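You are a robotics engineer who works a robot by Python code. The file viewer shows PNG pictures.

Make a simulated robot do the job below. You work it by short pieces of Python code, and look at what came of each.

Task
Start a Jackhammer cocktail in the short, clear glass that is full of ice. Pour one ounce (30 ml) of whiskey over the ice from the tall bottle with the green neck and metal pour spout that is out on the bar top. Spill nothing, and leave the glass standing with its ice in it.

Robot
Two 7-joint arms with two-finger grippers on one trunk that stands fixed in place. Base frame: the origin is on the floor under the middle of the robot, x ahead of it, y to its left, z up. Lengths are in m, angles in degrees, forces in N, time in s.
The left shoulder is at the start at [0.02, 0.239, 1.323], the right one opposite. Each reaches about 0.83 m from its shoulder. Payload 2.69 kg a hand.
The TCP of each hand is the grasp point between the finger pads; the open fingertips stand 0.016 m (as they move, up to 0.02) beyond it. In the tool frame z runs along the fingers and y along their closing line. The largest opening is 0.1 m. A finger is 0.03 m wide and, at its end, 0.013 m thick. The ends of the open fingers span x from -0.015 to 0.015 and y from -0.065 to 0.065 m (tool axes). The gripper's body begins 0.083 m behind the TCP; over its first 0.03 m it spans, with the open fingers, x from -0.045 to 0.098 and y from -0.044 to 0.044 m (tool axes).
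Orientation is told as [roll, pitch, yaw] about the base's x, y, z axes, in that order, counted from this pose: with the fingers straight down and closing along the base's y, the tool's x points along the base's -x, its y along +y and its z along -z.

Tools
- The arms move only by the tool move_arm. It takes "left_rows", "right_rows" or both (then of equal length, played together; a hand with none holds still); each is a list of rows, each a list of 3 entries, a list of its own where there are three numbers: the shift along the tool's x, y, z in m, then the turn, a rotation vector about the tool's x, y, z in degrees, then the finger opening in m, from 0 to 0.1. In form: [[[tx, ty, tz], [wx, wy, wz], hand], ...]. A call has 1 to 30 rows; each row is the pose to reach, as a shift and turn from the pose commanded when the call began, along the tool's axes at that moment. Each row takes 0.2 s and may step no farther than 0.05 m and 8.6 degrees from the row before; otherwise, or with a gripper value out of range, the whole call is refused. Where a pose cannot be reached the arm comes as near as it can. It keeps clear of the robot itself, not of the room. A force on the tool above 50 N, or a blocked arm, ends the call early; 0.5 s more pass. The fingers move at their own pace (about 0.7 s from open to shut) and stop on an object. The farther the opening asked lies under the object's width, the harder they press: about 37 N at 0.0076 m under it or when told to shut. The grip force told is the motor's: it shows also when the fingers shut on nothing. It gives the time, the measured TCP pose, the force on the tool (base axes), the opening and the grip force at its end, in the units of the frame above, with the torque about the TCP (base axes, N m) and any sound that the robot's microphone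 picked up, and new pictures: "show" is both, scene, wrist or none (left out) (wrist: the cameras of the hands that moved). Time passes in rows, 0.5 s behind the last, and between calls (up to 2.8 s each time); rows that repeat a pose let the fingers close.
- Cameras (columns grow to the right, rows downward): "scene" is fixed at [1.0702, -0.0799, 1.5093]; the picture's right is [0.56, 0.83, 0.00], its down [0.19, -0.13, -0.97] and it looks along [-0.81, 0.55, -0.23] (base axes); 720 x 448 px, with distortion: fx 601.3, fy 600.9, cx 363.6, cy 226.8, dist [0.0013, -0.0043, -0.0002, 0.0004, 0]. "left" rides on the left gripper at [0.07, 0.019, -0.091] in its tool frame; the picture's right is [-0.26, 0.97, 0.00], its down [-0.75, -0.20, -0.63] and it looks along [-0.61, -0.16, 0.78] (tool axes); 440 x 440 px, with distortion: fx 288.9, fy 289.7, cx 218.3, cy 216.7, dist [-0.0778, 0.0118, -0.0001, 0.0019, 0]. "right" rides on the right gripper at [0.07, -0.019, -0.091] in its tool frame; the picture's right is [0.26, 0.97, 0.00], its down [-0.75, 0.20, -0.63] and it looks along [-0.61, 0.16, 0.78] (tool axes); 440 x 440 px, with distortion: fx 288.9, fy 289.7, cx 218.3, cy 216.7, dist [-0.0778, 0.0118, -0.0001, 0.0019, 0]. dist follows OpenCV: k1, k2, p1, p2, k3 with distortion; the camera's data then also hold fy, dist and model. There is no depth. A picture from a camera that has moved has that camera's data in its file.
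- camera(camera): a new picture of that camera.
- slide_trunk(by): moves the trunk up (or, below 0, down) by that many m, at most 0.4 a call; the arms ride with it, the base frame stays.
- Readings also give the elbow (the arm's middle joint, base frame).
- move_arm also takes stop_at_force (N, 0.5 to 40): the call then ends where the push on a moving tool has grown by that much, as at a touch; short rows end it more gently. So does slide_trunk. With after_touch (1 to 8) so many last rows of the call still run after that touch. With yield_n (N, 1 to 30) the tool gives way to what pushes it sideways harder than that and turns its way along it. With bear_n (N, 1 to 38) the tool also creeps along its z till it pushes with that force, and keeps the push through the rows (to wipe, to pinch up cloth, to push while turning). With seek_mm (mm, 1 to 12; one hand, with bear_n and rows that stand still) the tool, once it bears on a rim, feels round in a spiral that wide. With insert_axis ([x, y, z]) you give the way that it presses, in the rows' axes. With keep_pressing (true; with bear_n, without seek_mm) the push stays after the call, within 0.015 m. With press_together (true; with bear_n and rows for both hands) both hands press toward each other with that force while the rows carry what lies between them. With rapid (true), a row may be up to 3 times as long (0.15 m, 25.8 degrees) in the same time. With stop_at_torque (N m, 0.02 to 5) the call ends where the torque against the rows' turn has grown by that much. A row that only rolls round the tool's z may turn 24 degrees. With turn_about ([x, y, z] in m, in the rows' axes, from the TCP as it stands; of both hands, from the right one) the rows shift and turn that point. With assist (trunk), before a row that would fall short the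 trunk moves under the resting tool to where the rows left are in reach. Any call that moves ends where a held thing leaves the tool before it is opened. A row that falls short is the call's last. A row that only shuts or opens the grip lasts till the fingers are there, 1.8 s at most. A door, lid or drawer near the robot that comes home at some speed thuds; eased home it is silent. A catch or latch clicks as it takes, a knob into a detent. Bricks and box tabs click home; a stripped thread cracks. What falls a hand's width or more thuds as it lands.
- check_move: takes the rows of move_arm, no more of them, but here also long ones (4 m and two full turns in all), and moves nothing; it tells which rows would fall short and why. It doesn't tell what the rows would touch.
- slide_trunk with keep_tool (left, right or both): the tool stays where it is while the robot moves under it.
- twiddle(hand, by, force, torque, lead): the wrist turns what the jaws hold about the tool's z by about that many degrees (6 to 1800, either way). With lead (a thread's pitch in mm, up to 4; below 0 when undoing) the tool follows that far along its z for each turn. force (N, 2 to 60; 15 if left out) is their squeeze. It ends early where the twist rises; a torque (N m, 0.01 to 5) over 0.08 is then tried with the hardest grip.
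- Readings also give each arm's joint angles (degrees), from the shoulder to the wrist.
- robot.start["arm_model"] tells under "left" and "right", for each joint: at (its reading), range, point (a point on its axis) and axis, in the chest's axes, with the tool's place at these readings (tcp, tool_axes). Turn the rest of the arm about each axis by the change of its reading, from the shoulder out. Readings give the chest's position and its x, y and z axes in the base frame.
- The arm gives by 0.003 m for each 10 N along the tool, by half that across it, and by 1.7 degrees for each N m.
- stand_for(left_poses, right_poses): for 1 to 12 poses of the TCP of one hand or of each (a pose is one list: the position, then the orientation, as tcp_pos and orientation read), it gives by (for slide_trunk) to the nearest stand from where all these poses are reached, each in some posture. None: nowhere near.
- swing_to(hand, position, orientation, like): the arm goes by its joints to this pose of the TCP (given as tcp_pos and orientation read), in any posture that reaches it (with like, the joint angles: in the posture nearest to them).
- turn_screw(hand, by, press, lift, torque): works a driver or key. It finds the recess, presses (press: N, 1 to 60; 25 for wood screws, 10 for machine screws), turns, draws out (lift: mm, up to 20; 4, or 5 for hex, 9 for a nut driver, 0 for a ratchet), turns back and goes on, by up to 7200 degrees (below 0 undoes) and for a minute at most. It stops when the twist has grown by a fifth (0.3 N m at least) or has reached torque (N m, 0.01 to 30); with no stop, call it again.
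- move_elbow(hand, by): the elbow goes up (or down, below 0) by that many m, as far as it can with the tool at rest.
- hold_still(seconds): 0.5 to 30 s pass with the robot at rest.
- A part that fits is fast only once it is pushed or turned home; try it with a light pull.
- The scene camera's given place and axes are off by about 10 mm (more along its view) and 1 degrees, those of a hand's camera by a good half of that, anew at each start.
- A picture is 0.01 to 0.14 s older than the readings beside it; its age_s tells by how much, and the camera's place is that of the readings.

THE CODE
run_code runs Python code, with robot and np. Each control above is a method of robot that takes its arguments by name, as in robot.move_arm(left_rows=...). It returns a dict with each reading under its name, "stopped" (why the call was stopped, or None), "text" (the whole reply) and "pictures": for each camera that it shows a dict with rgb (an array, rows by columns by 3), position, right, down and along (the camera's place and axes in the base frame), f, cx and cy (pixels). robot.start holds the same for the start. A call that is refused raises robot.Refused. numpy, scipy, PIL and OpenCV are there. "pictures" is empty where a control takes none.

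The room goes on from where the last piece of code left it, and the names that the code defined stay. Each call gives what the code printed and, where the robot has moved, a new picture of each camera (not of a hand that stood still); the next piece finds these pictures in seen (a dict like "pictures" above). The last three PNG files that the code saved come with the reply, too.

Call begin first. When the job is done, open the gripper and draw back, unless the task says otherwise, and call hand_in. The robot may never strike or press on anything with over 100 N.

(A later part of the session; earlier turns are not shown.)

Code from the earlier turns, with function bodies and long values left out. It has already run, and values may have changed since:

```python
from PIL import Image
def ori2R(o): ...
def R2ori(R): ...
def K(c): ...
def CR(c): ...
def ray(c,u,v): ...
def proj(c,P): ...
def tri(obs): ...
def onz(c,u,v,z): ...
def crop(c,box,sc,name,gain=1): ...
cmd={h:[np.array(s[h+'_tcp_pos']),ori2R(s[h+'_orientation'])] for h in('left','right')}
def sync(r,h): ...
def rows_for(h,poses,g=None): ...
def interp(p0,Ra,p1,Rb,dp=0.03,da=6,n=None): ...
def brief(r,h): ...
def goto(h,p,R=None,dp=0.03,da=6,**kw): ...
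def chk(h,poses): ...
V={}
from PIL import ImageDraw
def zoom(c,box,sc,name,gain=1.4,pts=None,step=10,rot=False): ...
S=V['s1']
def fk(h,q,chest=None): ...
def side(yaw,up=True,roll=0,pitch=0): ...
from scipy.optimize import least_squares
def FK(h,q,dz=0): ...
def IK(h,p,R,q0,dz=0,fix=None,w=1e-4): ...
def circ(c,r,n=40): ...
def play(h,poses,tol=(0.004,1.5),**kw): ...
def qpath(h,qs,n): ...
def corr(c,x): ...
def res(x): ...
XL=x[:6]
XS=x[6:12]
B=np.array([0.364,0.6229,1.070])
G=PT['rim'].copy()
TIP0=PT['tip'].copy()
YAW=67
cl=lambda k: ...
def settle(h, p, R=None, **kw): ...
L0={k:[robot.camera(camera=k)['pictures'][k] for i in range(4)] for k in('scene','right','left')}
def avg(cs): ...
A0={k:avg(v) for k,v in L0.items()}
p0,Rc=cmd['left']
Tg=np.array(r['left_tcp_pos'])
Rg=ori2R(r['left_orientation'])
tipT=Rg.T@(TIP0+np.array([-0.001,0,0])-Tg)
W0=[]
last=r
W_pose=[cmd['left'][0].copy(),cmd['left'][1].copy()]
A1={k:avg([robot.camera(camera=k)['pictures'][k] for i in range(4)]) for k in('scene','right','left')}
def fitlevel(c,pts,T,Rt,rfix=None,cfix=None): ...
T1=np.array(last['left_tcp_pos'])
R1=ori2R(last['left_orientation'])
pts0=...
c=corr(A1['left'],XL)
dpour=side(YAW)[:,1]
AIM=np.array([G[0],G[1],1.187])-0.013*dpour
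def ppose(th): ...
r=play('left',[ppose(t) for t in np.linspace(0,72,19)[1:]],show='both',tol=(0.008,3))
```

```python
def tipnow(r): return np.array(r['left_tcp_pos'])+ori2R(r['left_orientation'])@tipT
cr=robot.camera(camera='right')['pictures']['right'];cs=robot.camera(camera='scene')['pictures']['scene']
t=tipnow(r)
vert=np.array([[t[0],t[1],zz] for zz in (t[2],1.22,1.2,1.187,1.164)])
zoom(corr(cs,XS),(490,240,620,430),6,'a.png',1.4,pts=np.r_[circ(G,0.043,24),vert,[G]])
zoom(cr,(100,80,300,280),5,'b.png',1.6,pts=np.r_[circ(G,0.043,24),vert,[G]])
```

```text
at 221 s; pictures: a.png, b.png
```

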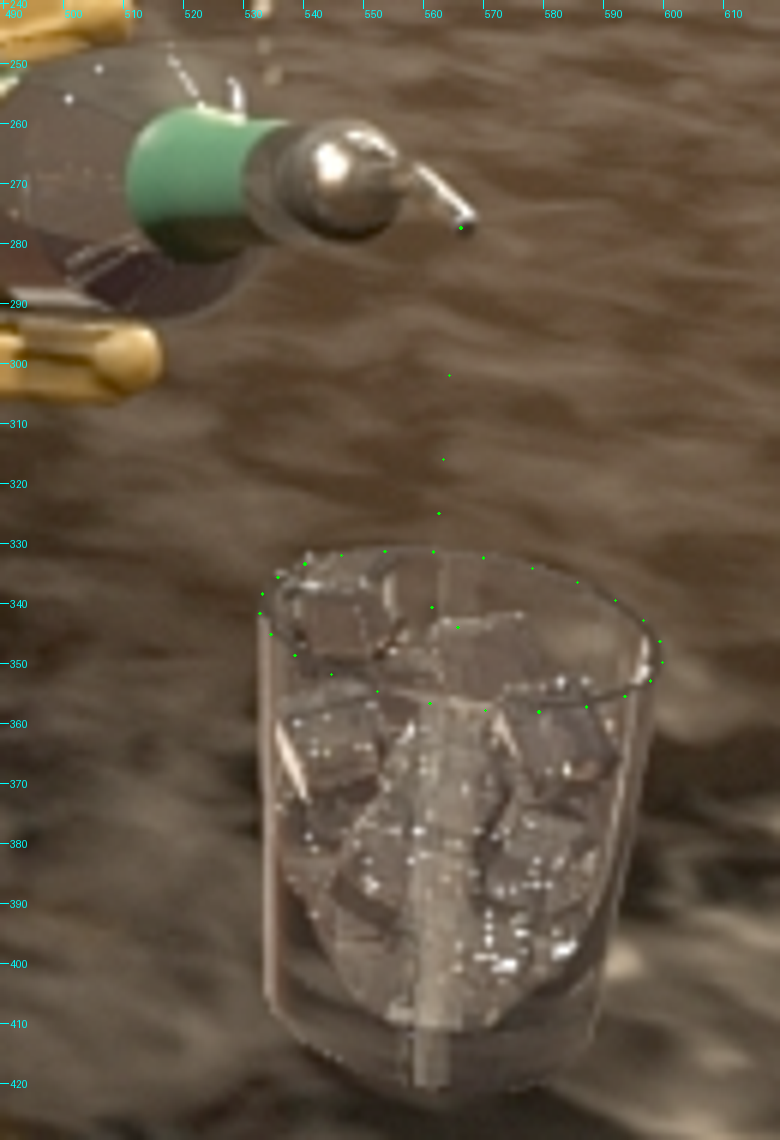

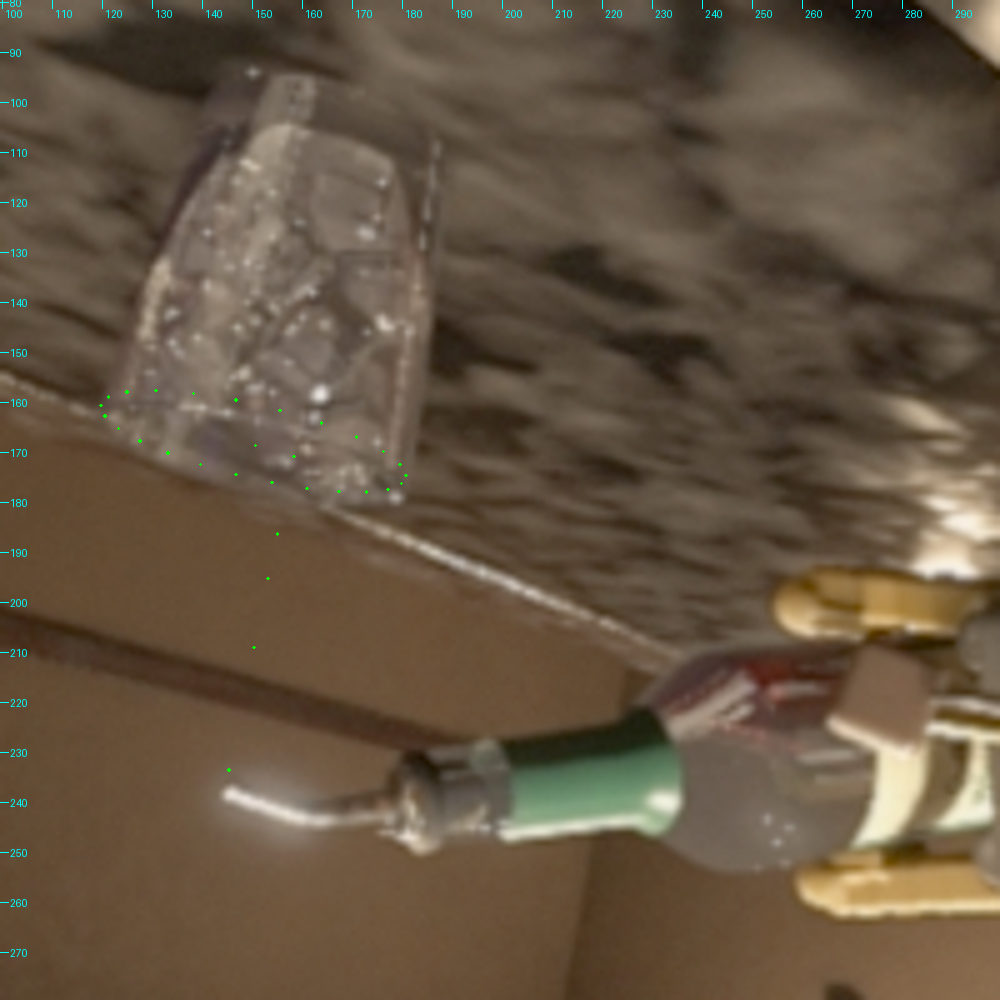

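```python
TOL=(0.008,3)
def upright():
    r=play('left',[ppose(t) for t in np.linspace(72,0,19)[1:]],tol=TOL,quiet=True)
    r=goto('left',*W_pose,dp=0.01,tol=TOL,quiet=True)
    r=robot.hold_still(seconds=3)
    A={k:avg([robot.camera(camera=k)['pictures'][k] for i in range(4)]) for k in('scene','right','left')}
    return r,A
def tilt72():
    r=goto('left',*ppose(0),dp=0.01,tol=TOL,quiet=True)
    return play('left',[ppose(t) for t in np.linspace(0,72,19)[1:]],tol=TOL,quiet=True)
ra=play('left',[ppose(t) for t in (76,80,84,88,90)],show='both',tol=TOL)
cr=robot.camera(camera='right')['pictures']['right']
rb=play('left',[ppose(t) for t in (86,82,78,74,72,72,72,72,72,72)],tol=TOL)
print(tipnow(ra))
i1=zoom(ra['pictures']['scene'],(500,280,620,430),5,None,1.4);i2=zoom(cr,(100,80,250,230),5,None,1.6).rotate(180)
im=Image.new('RGB',(1350,750));im.paste(i1,(0,0));im.paste(i2,(600,0));im.save('a.png')
r,A2=upright();brief(r,'left')
zoom(A2['left'],(60,0,380,320),3,'b.png',1.8,step=20)
```

```text
left t 222.7 pos [0.3895, 0.6597, 1.1984] ori [-89.8, 0.2, 156.5] F [-0.5, 0.7, -9.4] M [-0.02, -0.07, -0.01] w 0.076 gf 35.6 q [90.1, 1.4, -44.2, 105.4, -131.2, -60.2, -51.8] el [0.3407, 0.267, 1.4163] stop None
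left t 224.9 pos [0.3953, 0.6574, 1.1974] ori [-89.7, 17.7, 157.0] F [-0.5, 0.5, -10.2] M [-0.09, -0.17, 0.04] w 0.076 gf 35.2 q [94.3, 4.6, -39.8, 105.2, -132.4, -63.5, -39.7] el [0.342, 0.2822, 1.4349] stop None
[0.5898 0.5703 1.1871]
left t 234.1 pos [0.3628, 0.6235, 1.2228] ori [-27.8, 89.8, -141.2] F [-0.8, 0.3, -10.0] M [-0.01, 0.0, -0.03] w 0.076 gf 34.9 q [108.7, 17.9, -26.3, 117.2, -141.1, -84.0, 20.9] el [0.314, 0.3511, 1.514] stop None
at 234 s; pictures: scene, left, a.png, b.png
```

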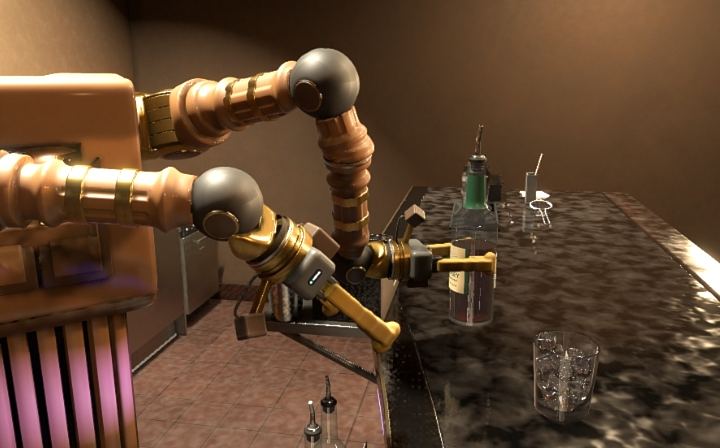

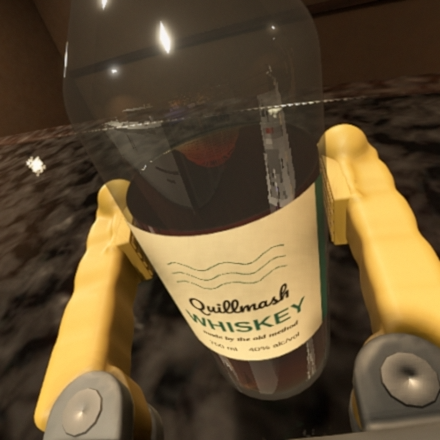

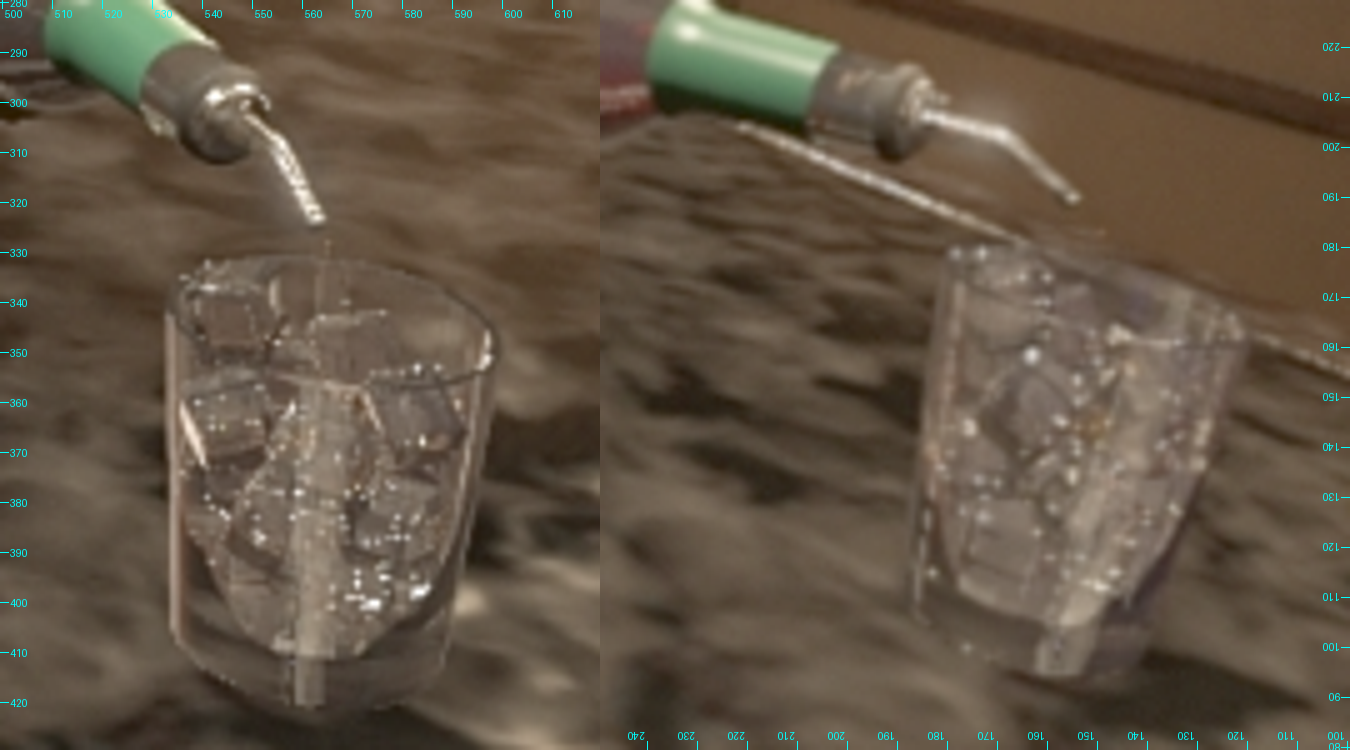

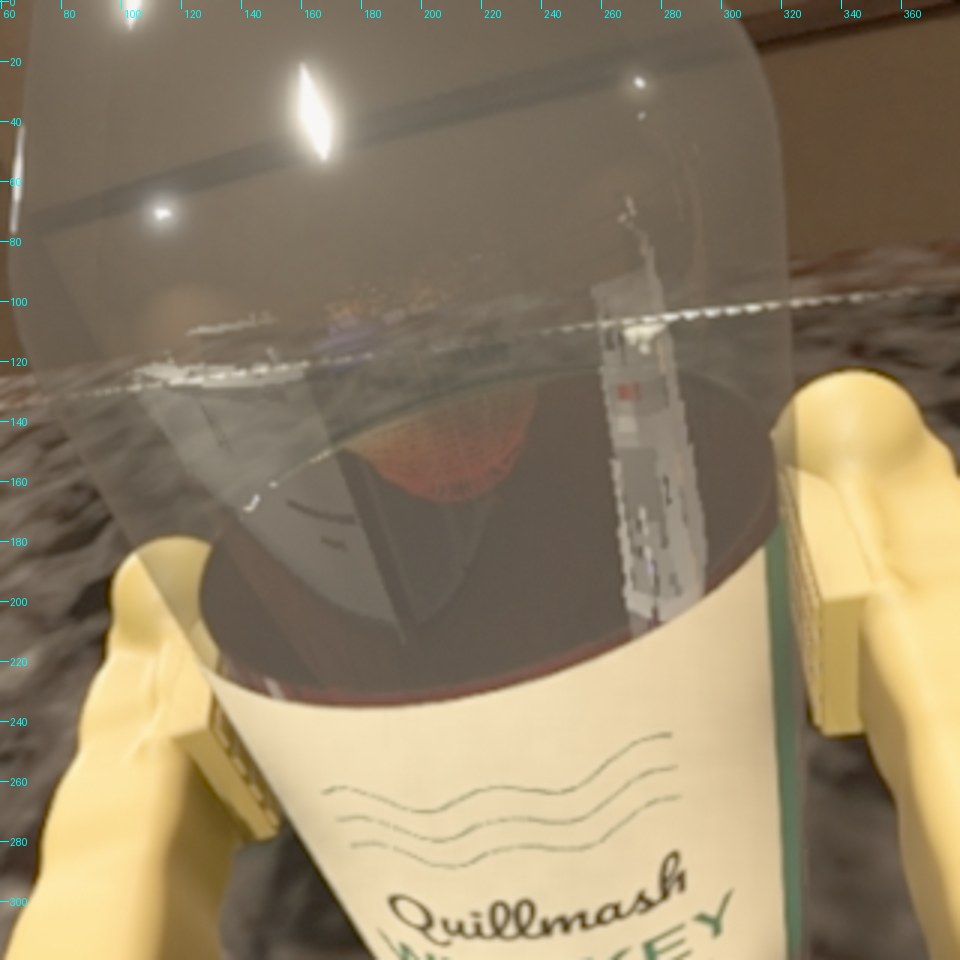

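```python
from scipy.ndimage import map_coordinates, gaussian_filter1d
C1=corr(A1['left'],XL)
HS=np.arange(0.032,0.004,-0.0001);ANG=np.radians(np.arange(-100,100,0.5))
PP=np.array([[T1+R1@np.array([h,0.0015+0.0355*np.sin(a),0.0355*np.cos(a)]) for a in ANG] for h in HS])
UV=proj(C1,PP.reshape(-1,3)).reshape(len(HS),len(ANG),2)
def unwrap(A):
    im=A['left']['rgb']; return np.stack([map_coordinates(im[...,k],[UV[...,1],UV[...,0]],order=1) for k in range(3)],-1)
def showlv(As,name='b.png'):
    ims=[unwrap(A) for A in As]; a=np.concatenate(ims,0)
    a=(255*np.clip(a/110.,0,1)**(1/1.5)).astype(np.uint8)
    im=Image.fromarray(a).resize((a.shape[1]*2,a.shape[0]),Image.BICUBIC);d=ImageDraw.Draw(im)
    for j in range(len(As)):
        for h in range(6,32,2):
            y=j*len(HS)+(0.032-h/1000)/0.0001; d.line([(0,y),(10,y)],fill=(0,255,255));d.text((12,y-5),str(h),fill=(0,255,255))
    im.save(name)
def pulse(th,hold,snap=True):
    tilt72()
    up=list(np.arange(76,th,4.))+[th]
    ra=play('left',[ppose(t) for t in up]+[ppose(th)]*hold,show='both',tol=TOL)
    cr=robot.camera(camera='right')['pictures']['right']
    dn=list(np.arange(th-5,72,-5.))
    rb=play('left',[ppose(t) for t in dn]+[ppose(72)]*8,tol=TOL)
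    print('tip',tipnow(ra))
    i1=zoom(ra['pictures']['scene'],(500,280,620,430),5,None,1.4);i2=zoom(cr,(100,80,250,230),5,None,1.6).rotate(180)
    im=Image.new('RGB',(1350,750));im.paste(i1,(0,0));im.paste(i2,(600,0));im.save('a.png')
    return upright()
r,A3=pulse(100,2)
showlv([A1,A2,A3])
zoom(A3['left'],(60,0,380,320),3,'c.png',1.8,step=20)
```

```text
left t 242.0 pos [0.3956, 0.6579, 1.2368] ori [-89.5, -9.8, 156.9] F [0.3, -0.4, -10.4] M [-0.02, 0.0, 0.03] w 0.076 gf 34.7 q [93.9, -2.3, -48.7, 109.9, -134.1, -56.2, -59.3] el [0.3431, 0.2475, 1.4386] stop None
left t 244.8 pos [0.3966, 0.6571, 1.1968] ori [-89.8, 17.9, 156.7] F [-0.7, 0.5, -10.2] M [-0.08, -0.21, 0.01] w 0.076 gf 34.9 q [92.6, 4.0, -40.3, 104.2, -131.4, -63.0, -38.9] el [0.3406, 0.2781, 1.4296] stop None
tip [0.5917 0.5719 1.1876]
at 255 s; pictures: scene, left, a.png, b.png, c.png
```

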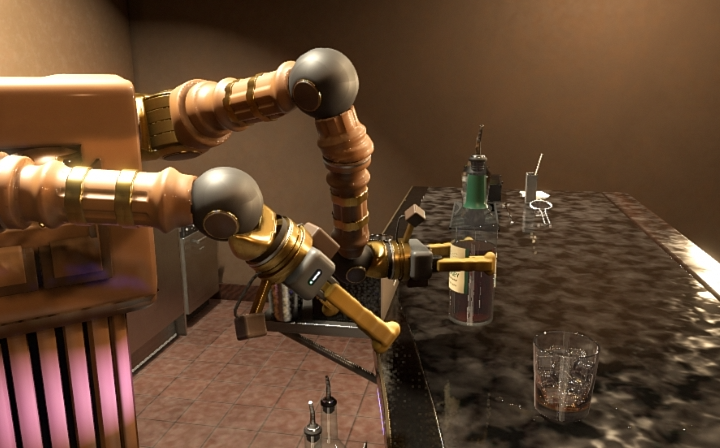

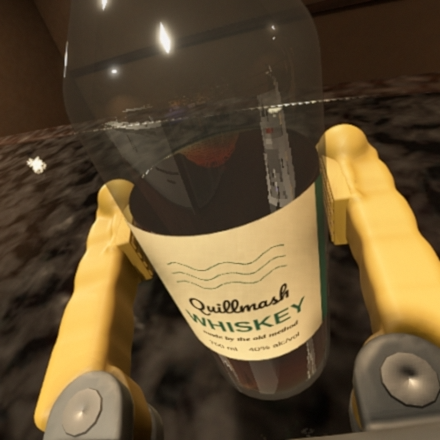

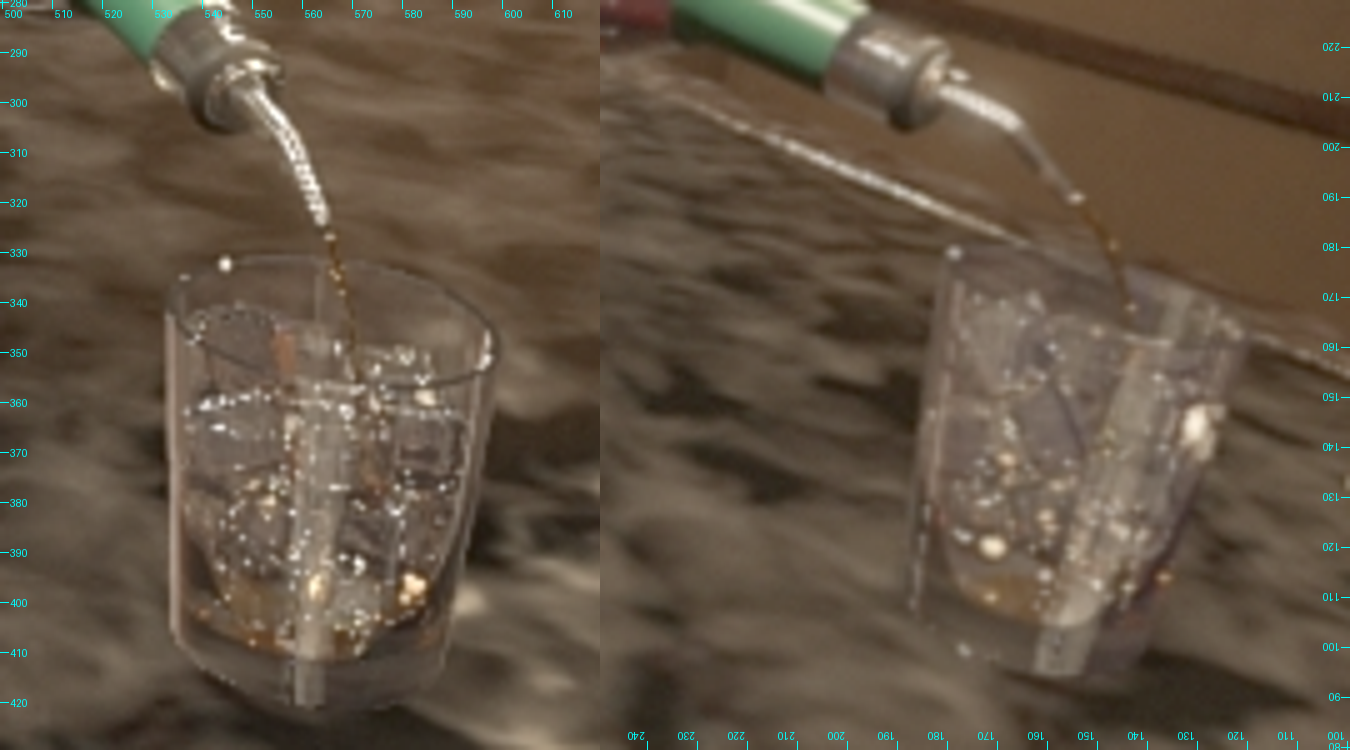

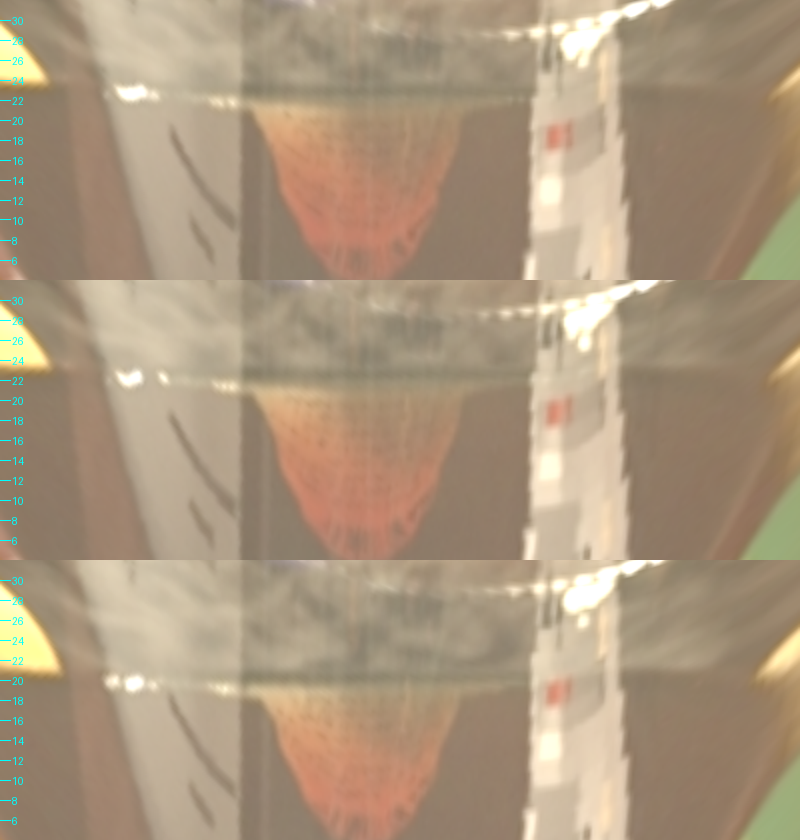

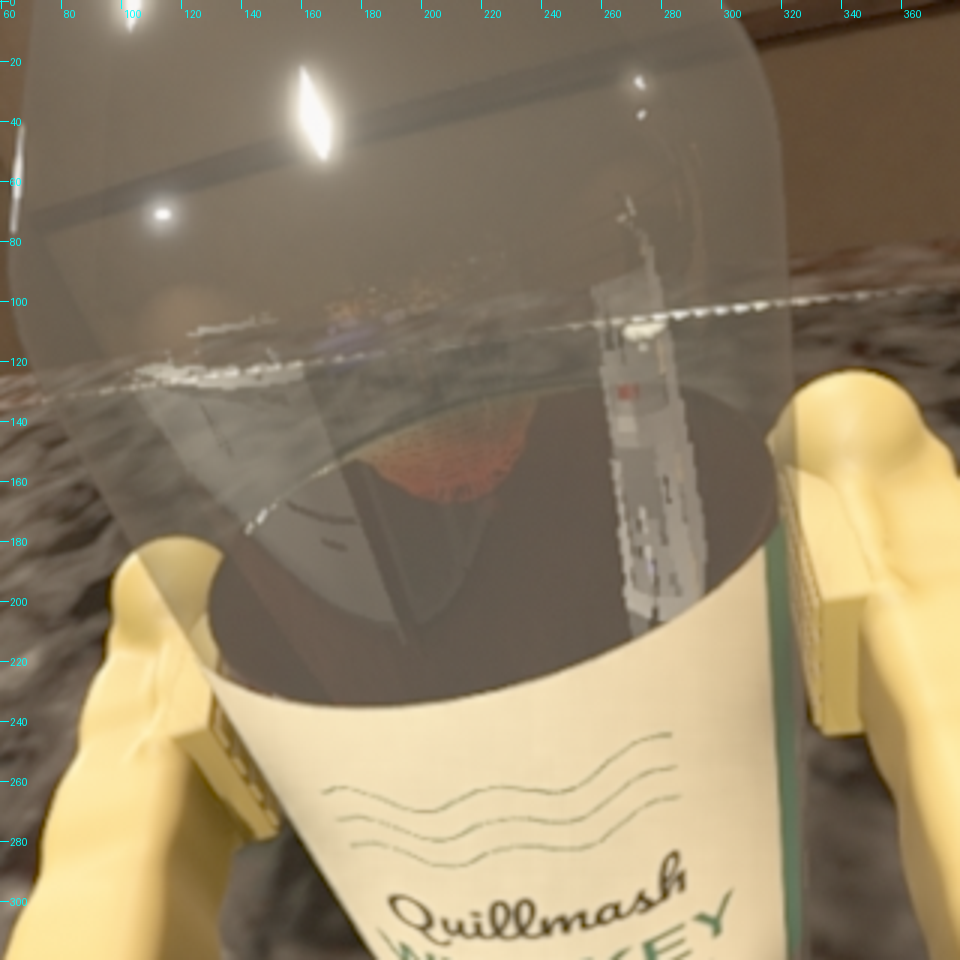

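```python
def edge(A):
    u=unwrap(A);out=[]
    for (a0,a1,mode) in [(-97,-92,'lum'),(93,97,'lum'),(62,80,'lum'),(-25,5,'red')]:
        m=(np.degrees(ANG)>=a0)&(np.degrees(ANG)<=a1)
        pr=u[:,m].mean(1); pr=pr[:,0]+pr[:,1] if mode=='lum' else -(pr[:,0]-pr[:,1])
        if mode=='red': pr=-(u[:,m,0].mean(1))
        g=-gaussian_filter1d(pr,4,order=1); g[HS>0.0255]=0; g[HS<0.009]=0
        i=g.argmax(); w=g[i-6:i+7]-g[i]*0.5; w=np.clip(w,0,None); out.append((HS[i-6:i+7]*w).sum()/w.sum()*1000)
    return np.array(out)
e1=edge(A1)
for A in (A1,A2,A3): print(edge(A),e1-edge(A))
i1=zoom(A1['scene'],(490,310,680,448),5,None,1.4);i2=zoom(A3['scene'],(490,310,680,448),5,None,1.4)
im=Image.new('RGB',(950,1380));im.paste(i1,(0,0));im.paste(i2,(0,690));im.save('a.png')
W3=[robot.hold_still(seconds=30)['left_mean force'][2] for i in range(2)];print(W3)
```

```text
[24.0001 22.4835 23.3513 21.728 ] [0. 0. 0. 0.]
[23.5032 22.352  23.195  21.4137] [0.4968 0.1315 0.1563 0.3143]
[21.1849 20.9954 21.1206 19.4556] [2.8152 1.4881 2.2307 2.2724]
[-9.81, -9.87]
at 318 s; pictures: scene, a.png
```

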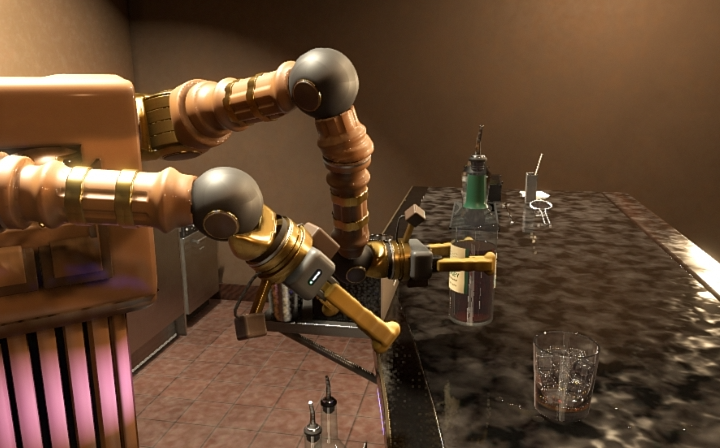

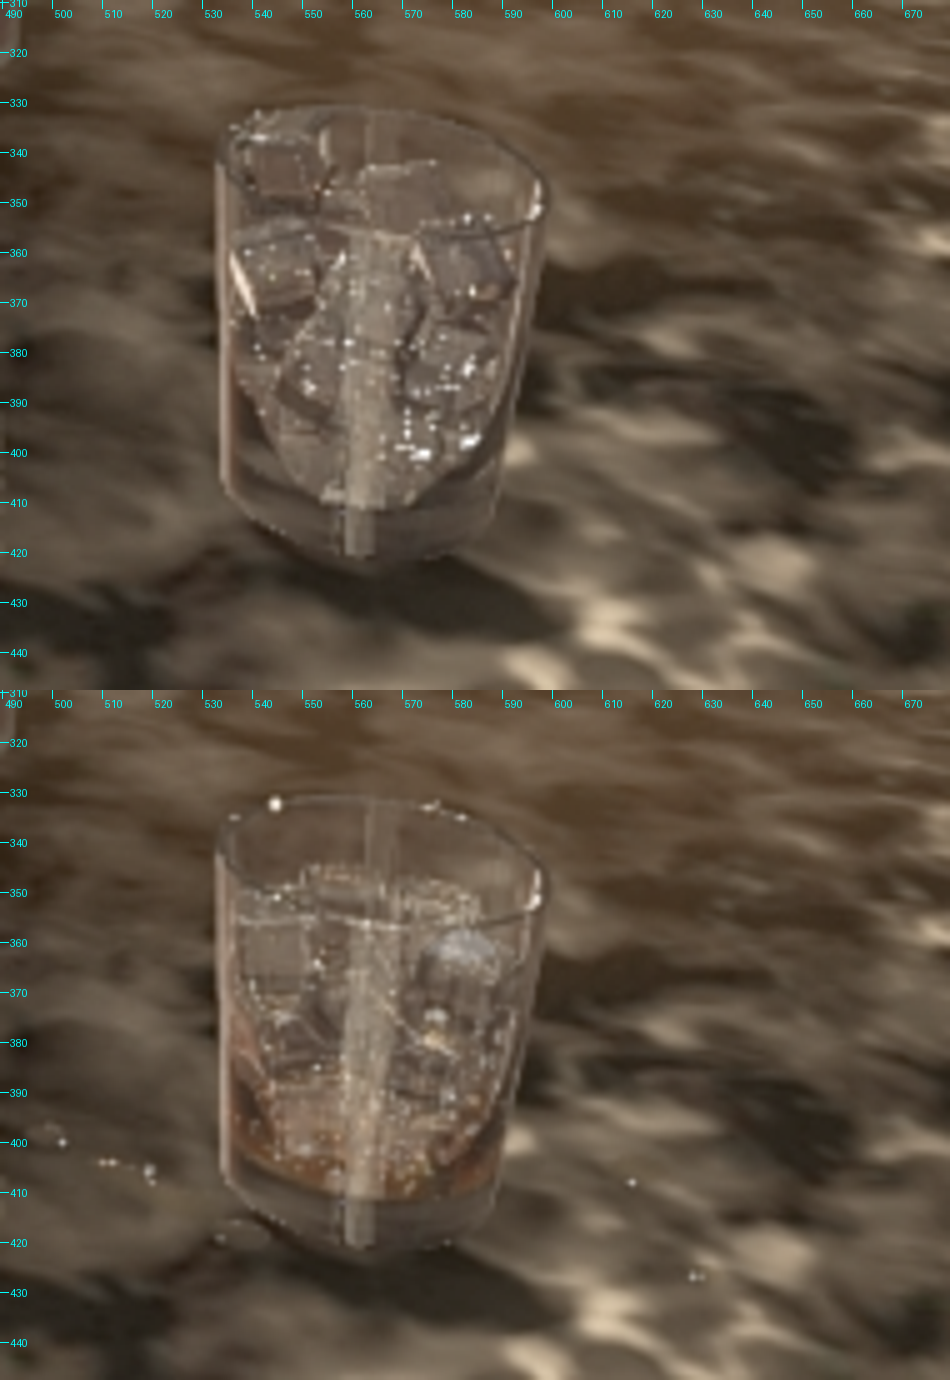

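```python
A3b={k:avg([robot.camera(camera=k)['pictures'][k] for i in range(6)]) for k in('scene','right')}
def dif(a,b,box,sc):
    x=a['rgb'];y=b['rgb'];sl=(slice(box[1],box[3]),slice(box[0],box[2]))
    k=np.median(x[sl])/np.median(y[sl]); d=np.clip(128+5*(y*k-x),0,255)
    return zoom({'rgb':d},box,sc,None,1,step=20)
dif(A1['scene'],A3b['scene'],(400,290,720,448),4).save('a.png')
i1=dif(A1['right'],A3b['right'],(30,10,290,200),4).rotate(180);i2=zoom(A3b['right'],(30,10,290,200),4,None,1.5,step=20).rotate(180)
im=Image.new('RGB',(1040,1520));im.paste(i1,(0,0));im.paste(i2,(0,760));im.save('b.png')
```

```text
at 318 s; pictures: a.png, b.png
```

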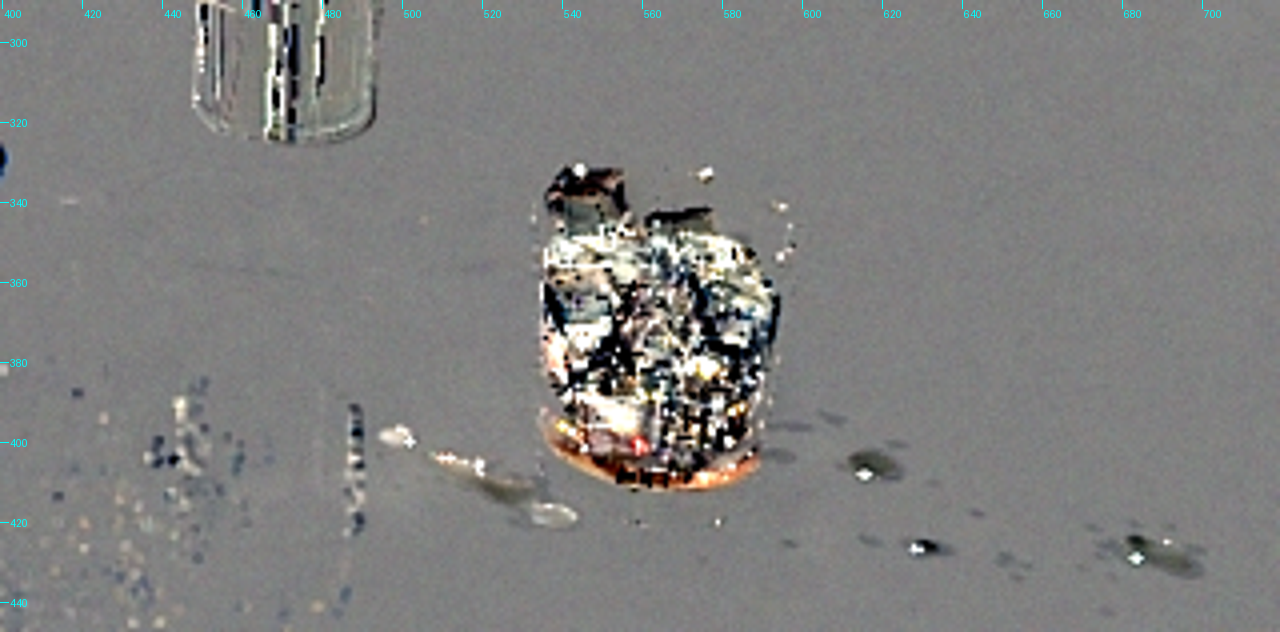

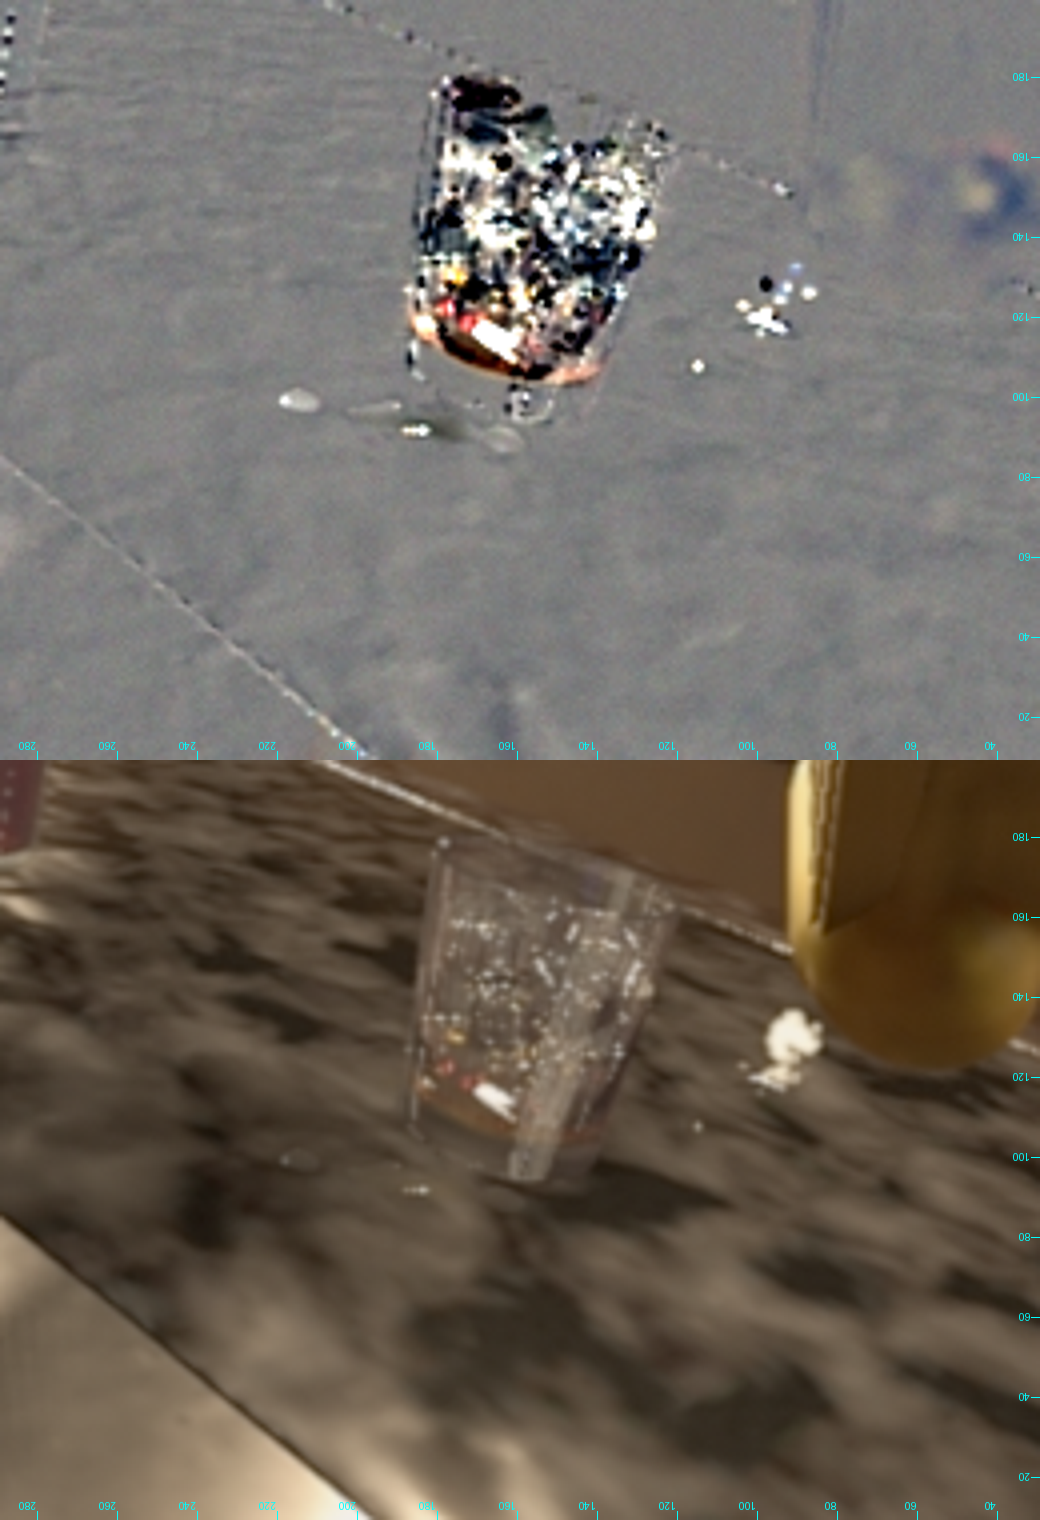

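```python
dif(A1['scene'],A2['scene'],(400,290,720,448),4).save('a.png')
cS=corr(S,XS)
for uv,w in [((498,398),8),((513,404),10),((525,412),12),((538,418),11),((618,405),12),((631,426),8),((690,428),15)]:
    p=onz(cS,*uv,1.07);print(uv,p,'rel',(p-G)[:2],'along/lat',round((p-G)@dpour,3),round((p-G)@side(YAW)[:,2],3),'dia mm',round(w*np.linalg.norm(p-cS['position'])/601*1000*0.9,1))
i1=zoom(A3b['scene'],(520,320,610,430),8,None,1.5);i2=zoom(A3b['right'],(110,85,200,195),8,None,1.6).rotate(180)
im=Image.new('RGB',(1440,880));im.paste(i1,(0,0));im.paste(i2,(720,0));im.save('b.png')
```

```text
(498, 398) [0.5333 0.5145 1.07  ] rel [-0.0672 -0.0526] along/lat -0.041 -0.075 dia mm 10.9
(513, 404) [0.5568 0.5194 1.07  ] rel [-0.0436 -0.0477] along/lat -0.022 -0.061 dia mm 13.5
(525, 412) [0.5807 0.5167 1.07  ] rel [-0.0198 -0.0504] along/lat 0.001 -0.054 dia mm 15.9
(538, 418) [0.6009 0.5192 1.07  ] rel [ 0.0004 -0.0479] along/lat 0.019 -0.044 dia mm 14.5
(618, 405) [0.6418 0.6372 1.07  ] rel [0.0413 0.07  ] along/lat 0.011 0.081 dia mm 16.9
(631, 426) [0.6828 0.6034 1.07  ] rel [0.0823 0.0363] along/lat 0.062 0.066 dia mm 10.8
(690, 428) [0.729  0.6618 1.07  ] rel [0.1286 0.0946] along/lat 0.081 0.137 dia mm 20.8
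at 318 s; pictures: a.png, b.png
```

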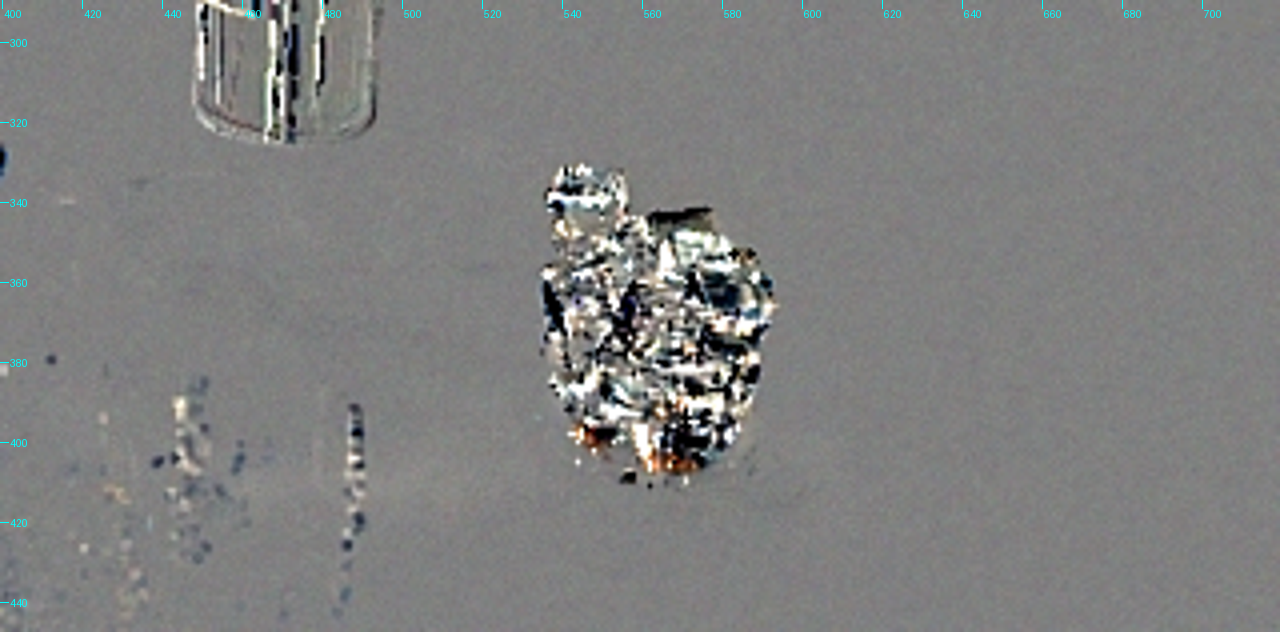

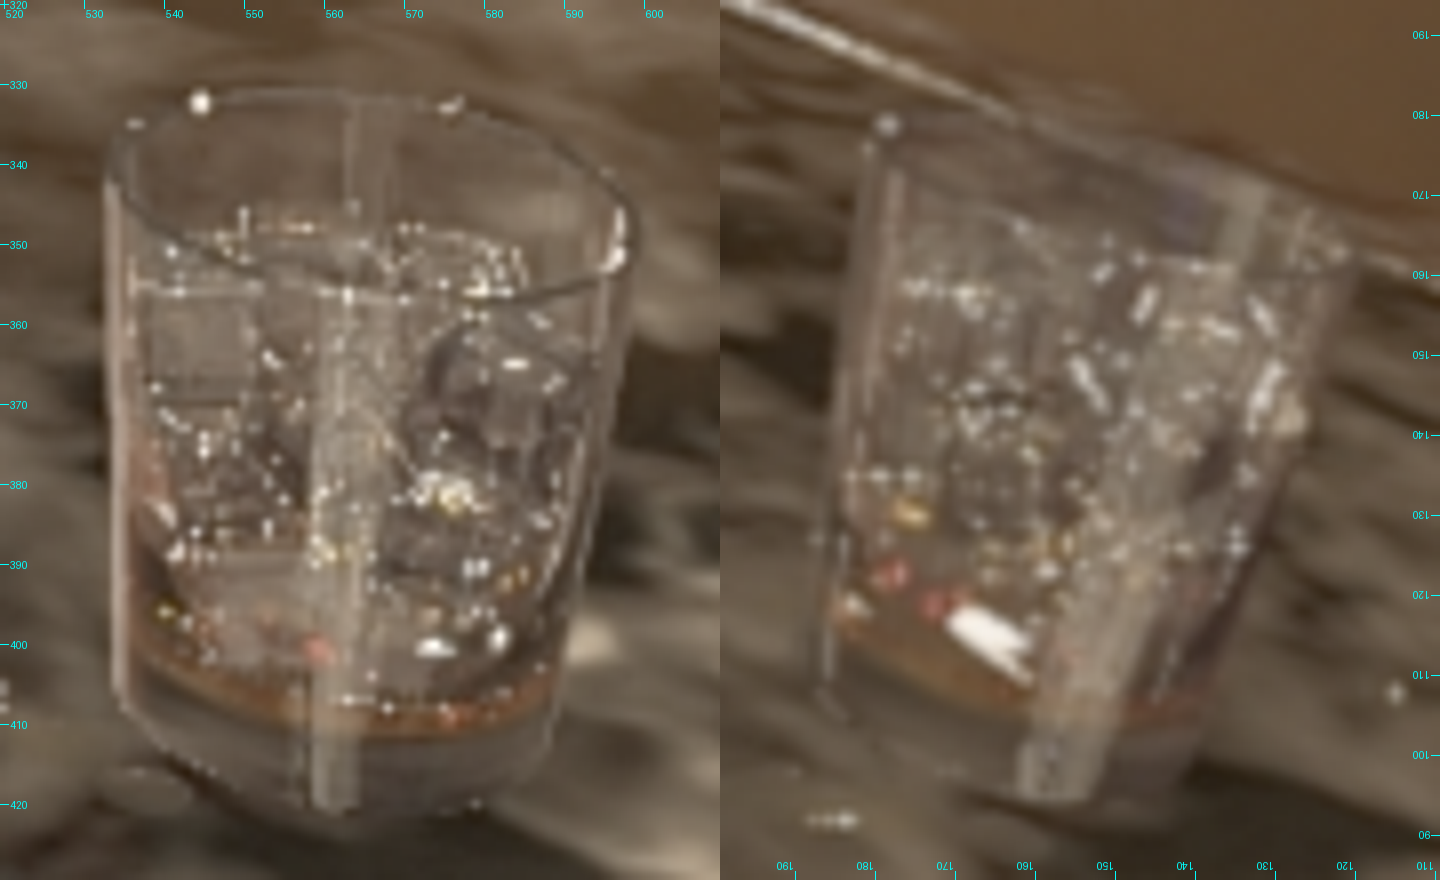

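```python
ppose_old=ppose
def ppose(th):
    Rr=side(YAW,roll=th)
    p=AIM-side(YAW,roll=max(th,70))@tipT
    if th>=72:
        p[2]=np.interp(th,[72,78,82,86,92],[1.228,1.188,1.170,1.167,1.165])-(Rr@tipT)[2]
    else:
        p[2]=np.interp(th,[0,45,72],[1.225,1.22,1.228-(side(YAW,roll=72)@tipT)[2]])
    return p,Rr
chk('left',[ppose(t) for t in (0,20,40,60,72,78,82,86,92,96)])
tilt72()
r=play('left',[ppose(t) for t in np.linspace(72,82,9)[1:]],tol=TOL,show='both');print(tipnow(r))
def pair(cs,cr,name):
    i1=zoom(cs,(500,280,620,430),5,None,1.4);i2=zoom(cr,(100,80,250,230),5,None,1.6).rotate(180)
    im=Image.new('RGB',(1350,750));im.paste(i1,(0,0));im.paste(i2,(600,0));im.save(name)
pair(r['pictures']['scene'],robot.camera(camera='right')['pictures']['right'],'a.png')
```

```text
every row is in reach
left t 325.4 pos [0.3902, 0.6598, 1.1511] ori [-89.9, 8.1, 156.7] F [-0.3, -0.3, -9.5] M [-0.07, -0.12, 0.01] w 0.076 gf 34.7 q [84.4, 4.4, -39.6, 97.8, -126.7, -62.4, -48.1] el [0.3361, 0.2832, 1.3848] stop None
[0.5904 0.5713 1.17  ]
at 325 s; pictures: scene, left, a.png
```

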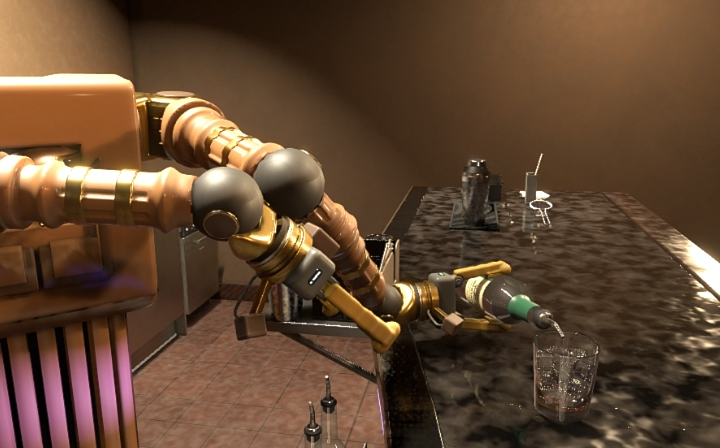

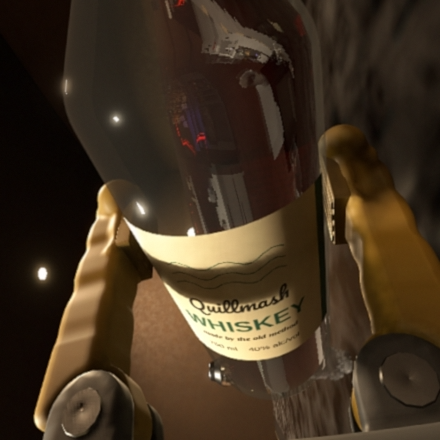

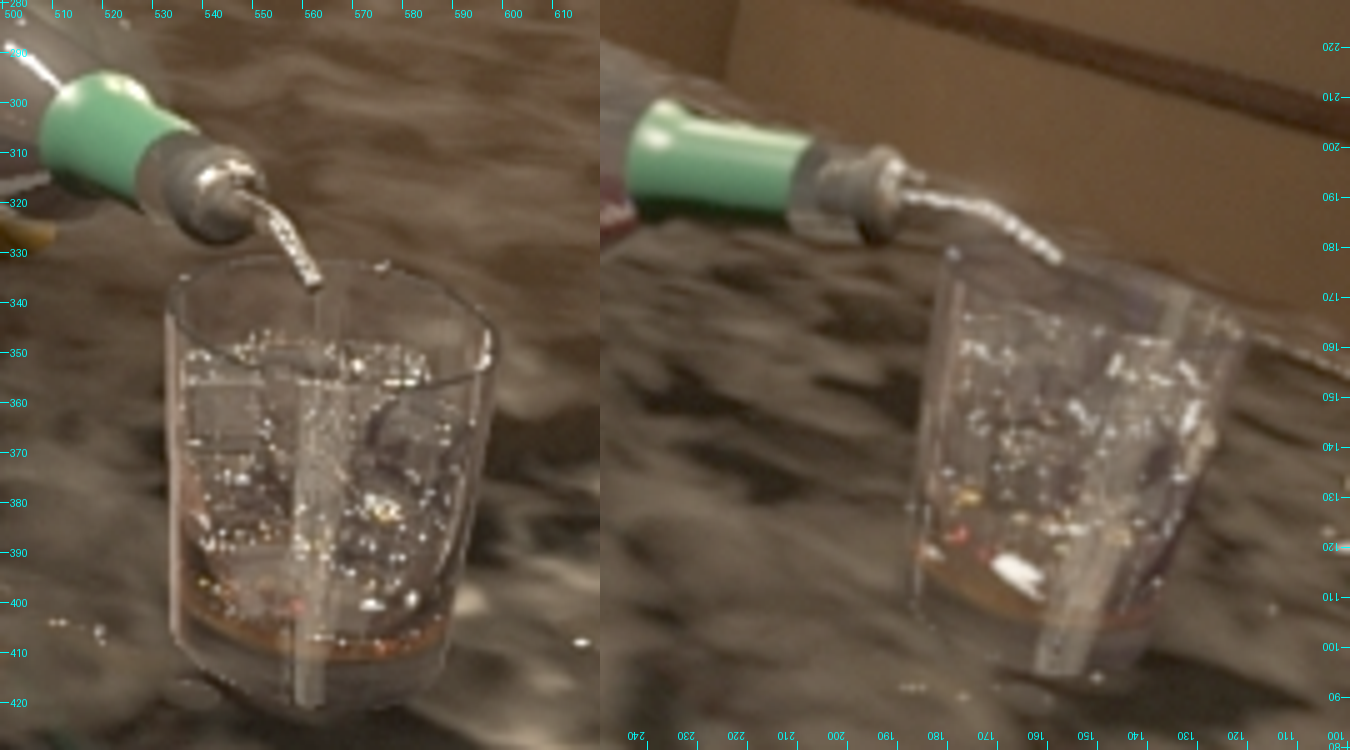

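```python
def snap(ks=('scene','right'),n=4): return {k:avg([robot.camera(camera=k)['pictures'][k] for i in range(n)]) for k in ks}
def gentle(th,hold):
    D0=snap()
    up=list(np.arange(85,th,3.))+[th]
    ra=play('left',[ppose(t) for t in up]+[ppose(th)]*hold,show='both',tol=TOL)
    cr=robot.camera(camera='right')['pictures']['right']
    dn=list(np.arange(th-3,82,-3.))
    rb=play('left',[ppose(t) for t in dn]+[ppose(82)]*10,tol=TOL)
    print('tip',tipnow(ra))
    pair(ra['pictures']['scene'],cr,'a.png')
    D1=snap()
    dif(D0['scene'],D1['scene'],(400,290,720,448),4).save('b.png')
    return ra
ra3=gentle(93,6)
```

```text
left t 327.5 pos [0.3912, 0.6595, 1.1869] ori [-89.8, -3.2, 156.6] F [0.6, -0.2, -9.0] M [-0.03, -0.02, 0.0] w 0.076 gf 35.3 q [87.8, 1.4, -43.5, 103.2, -129.2, -60.1, -55.8] el [0.343, 0.2643, 1.406] stop None
left t 330.3 pos [0.3904, 0.6593, 1.1509] ori [-89.6, 7.7, 156.6] F [-0.2, 0.9, -10.1] M [-0.09, -0.11, 0.02] w 0.076 gf 34.6 q [84.0, 4.3, -39.6, 97.5, -126.7, -62.2, -48.3] el [0.3347, 0.2802, 1.3829] stop None
tip [0.5907 0.5709 1.1626]
at 332 s; pictures: scene, a.png, b.png
```

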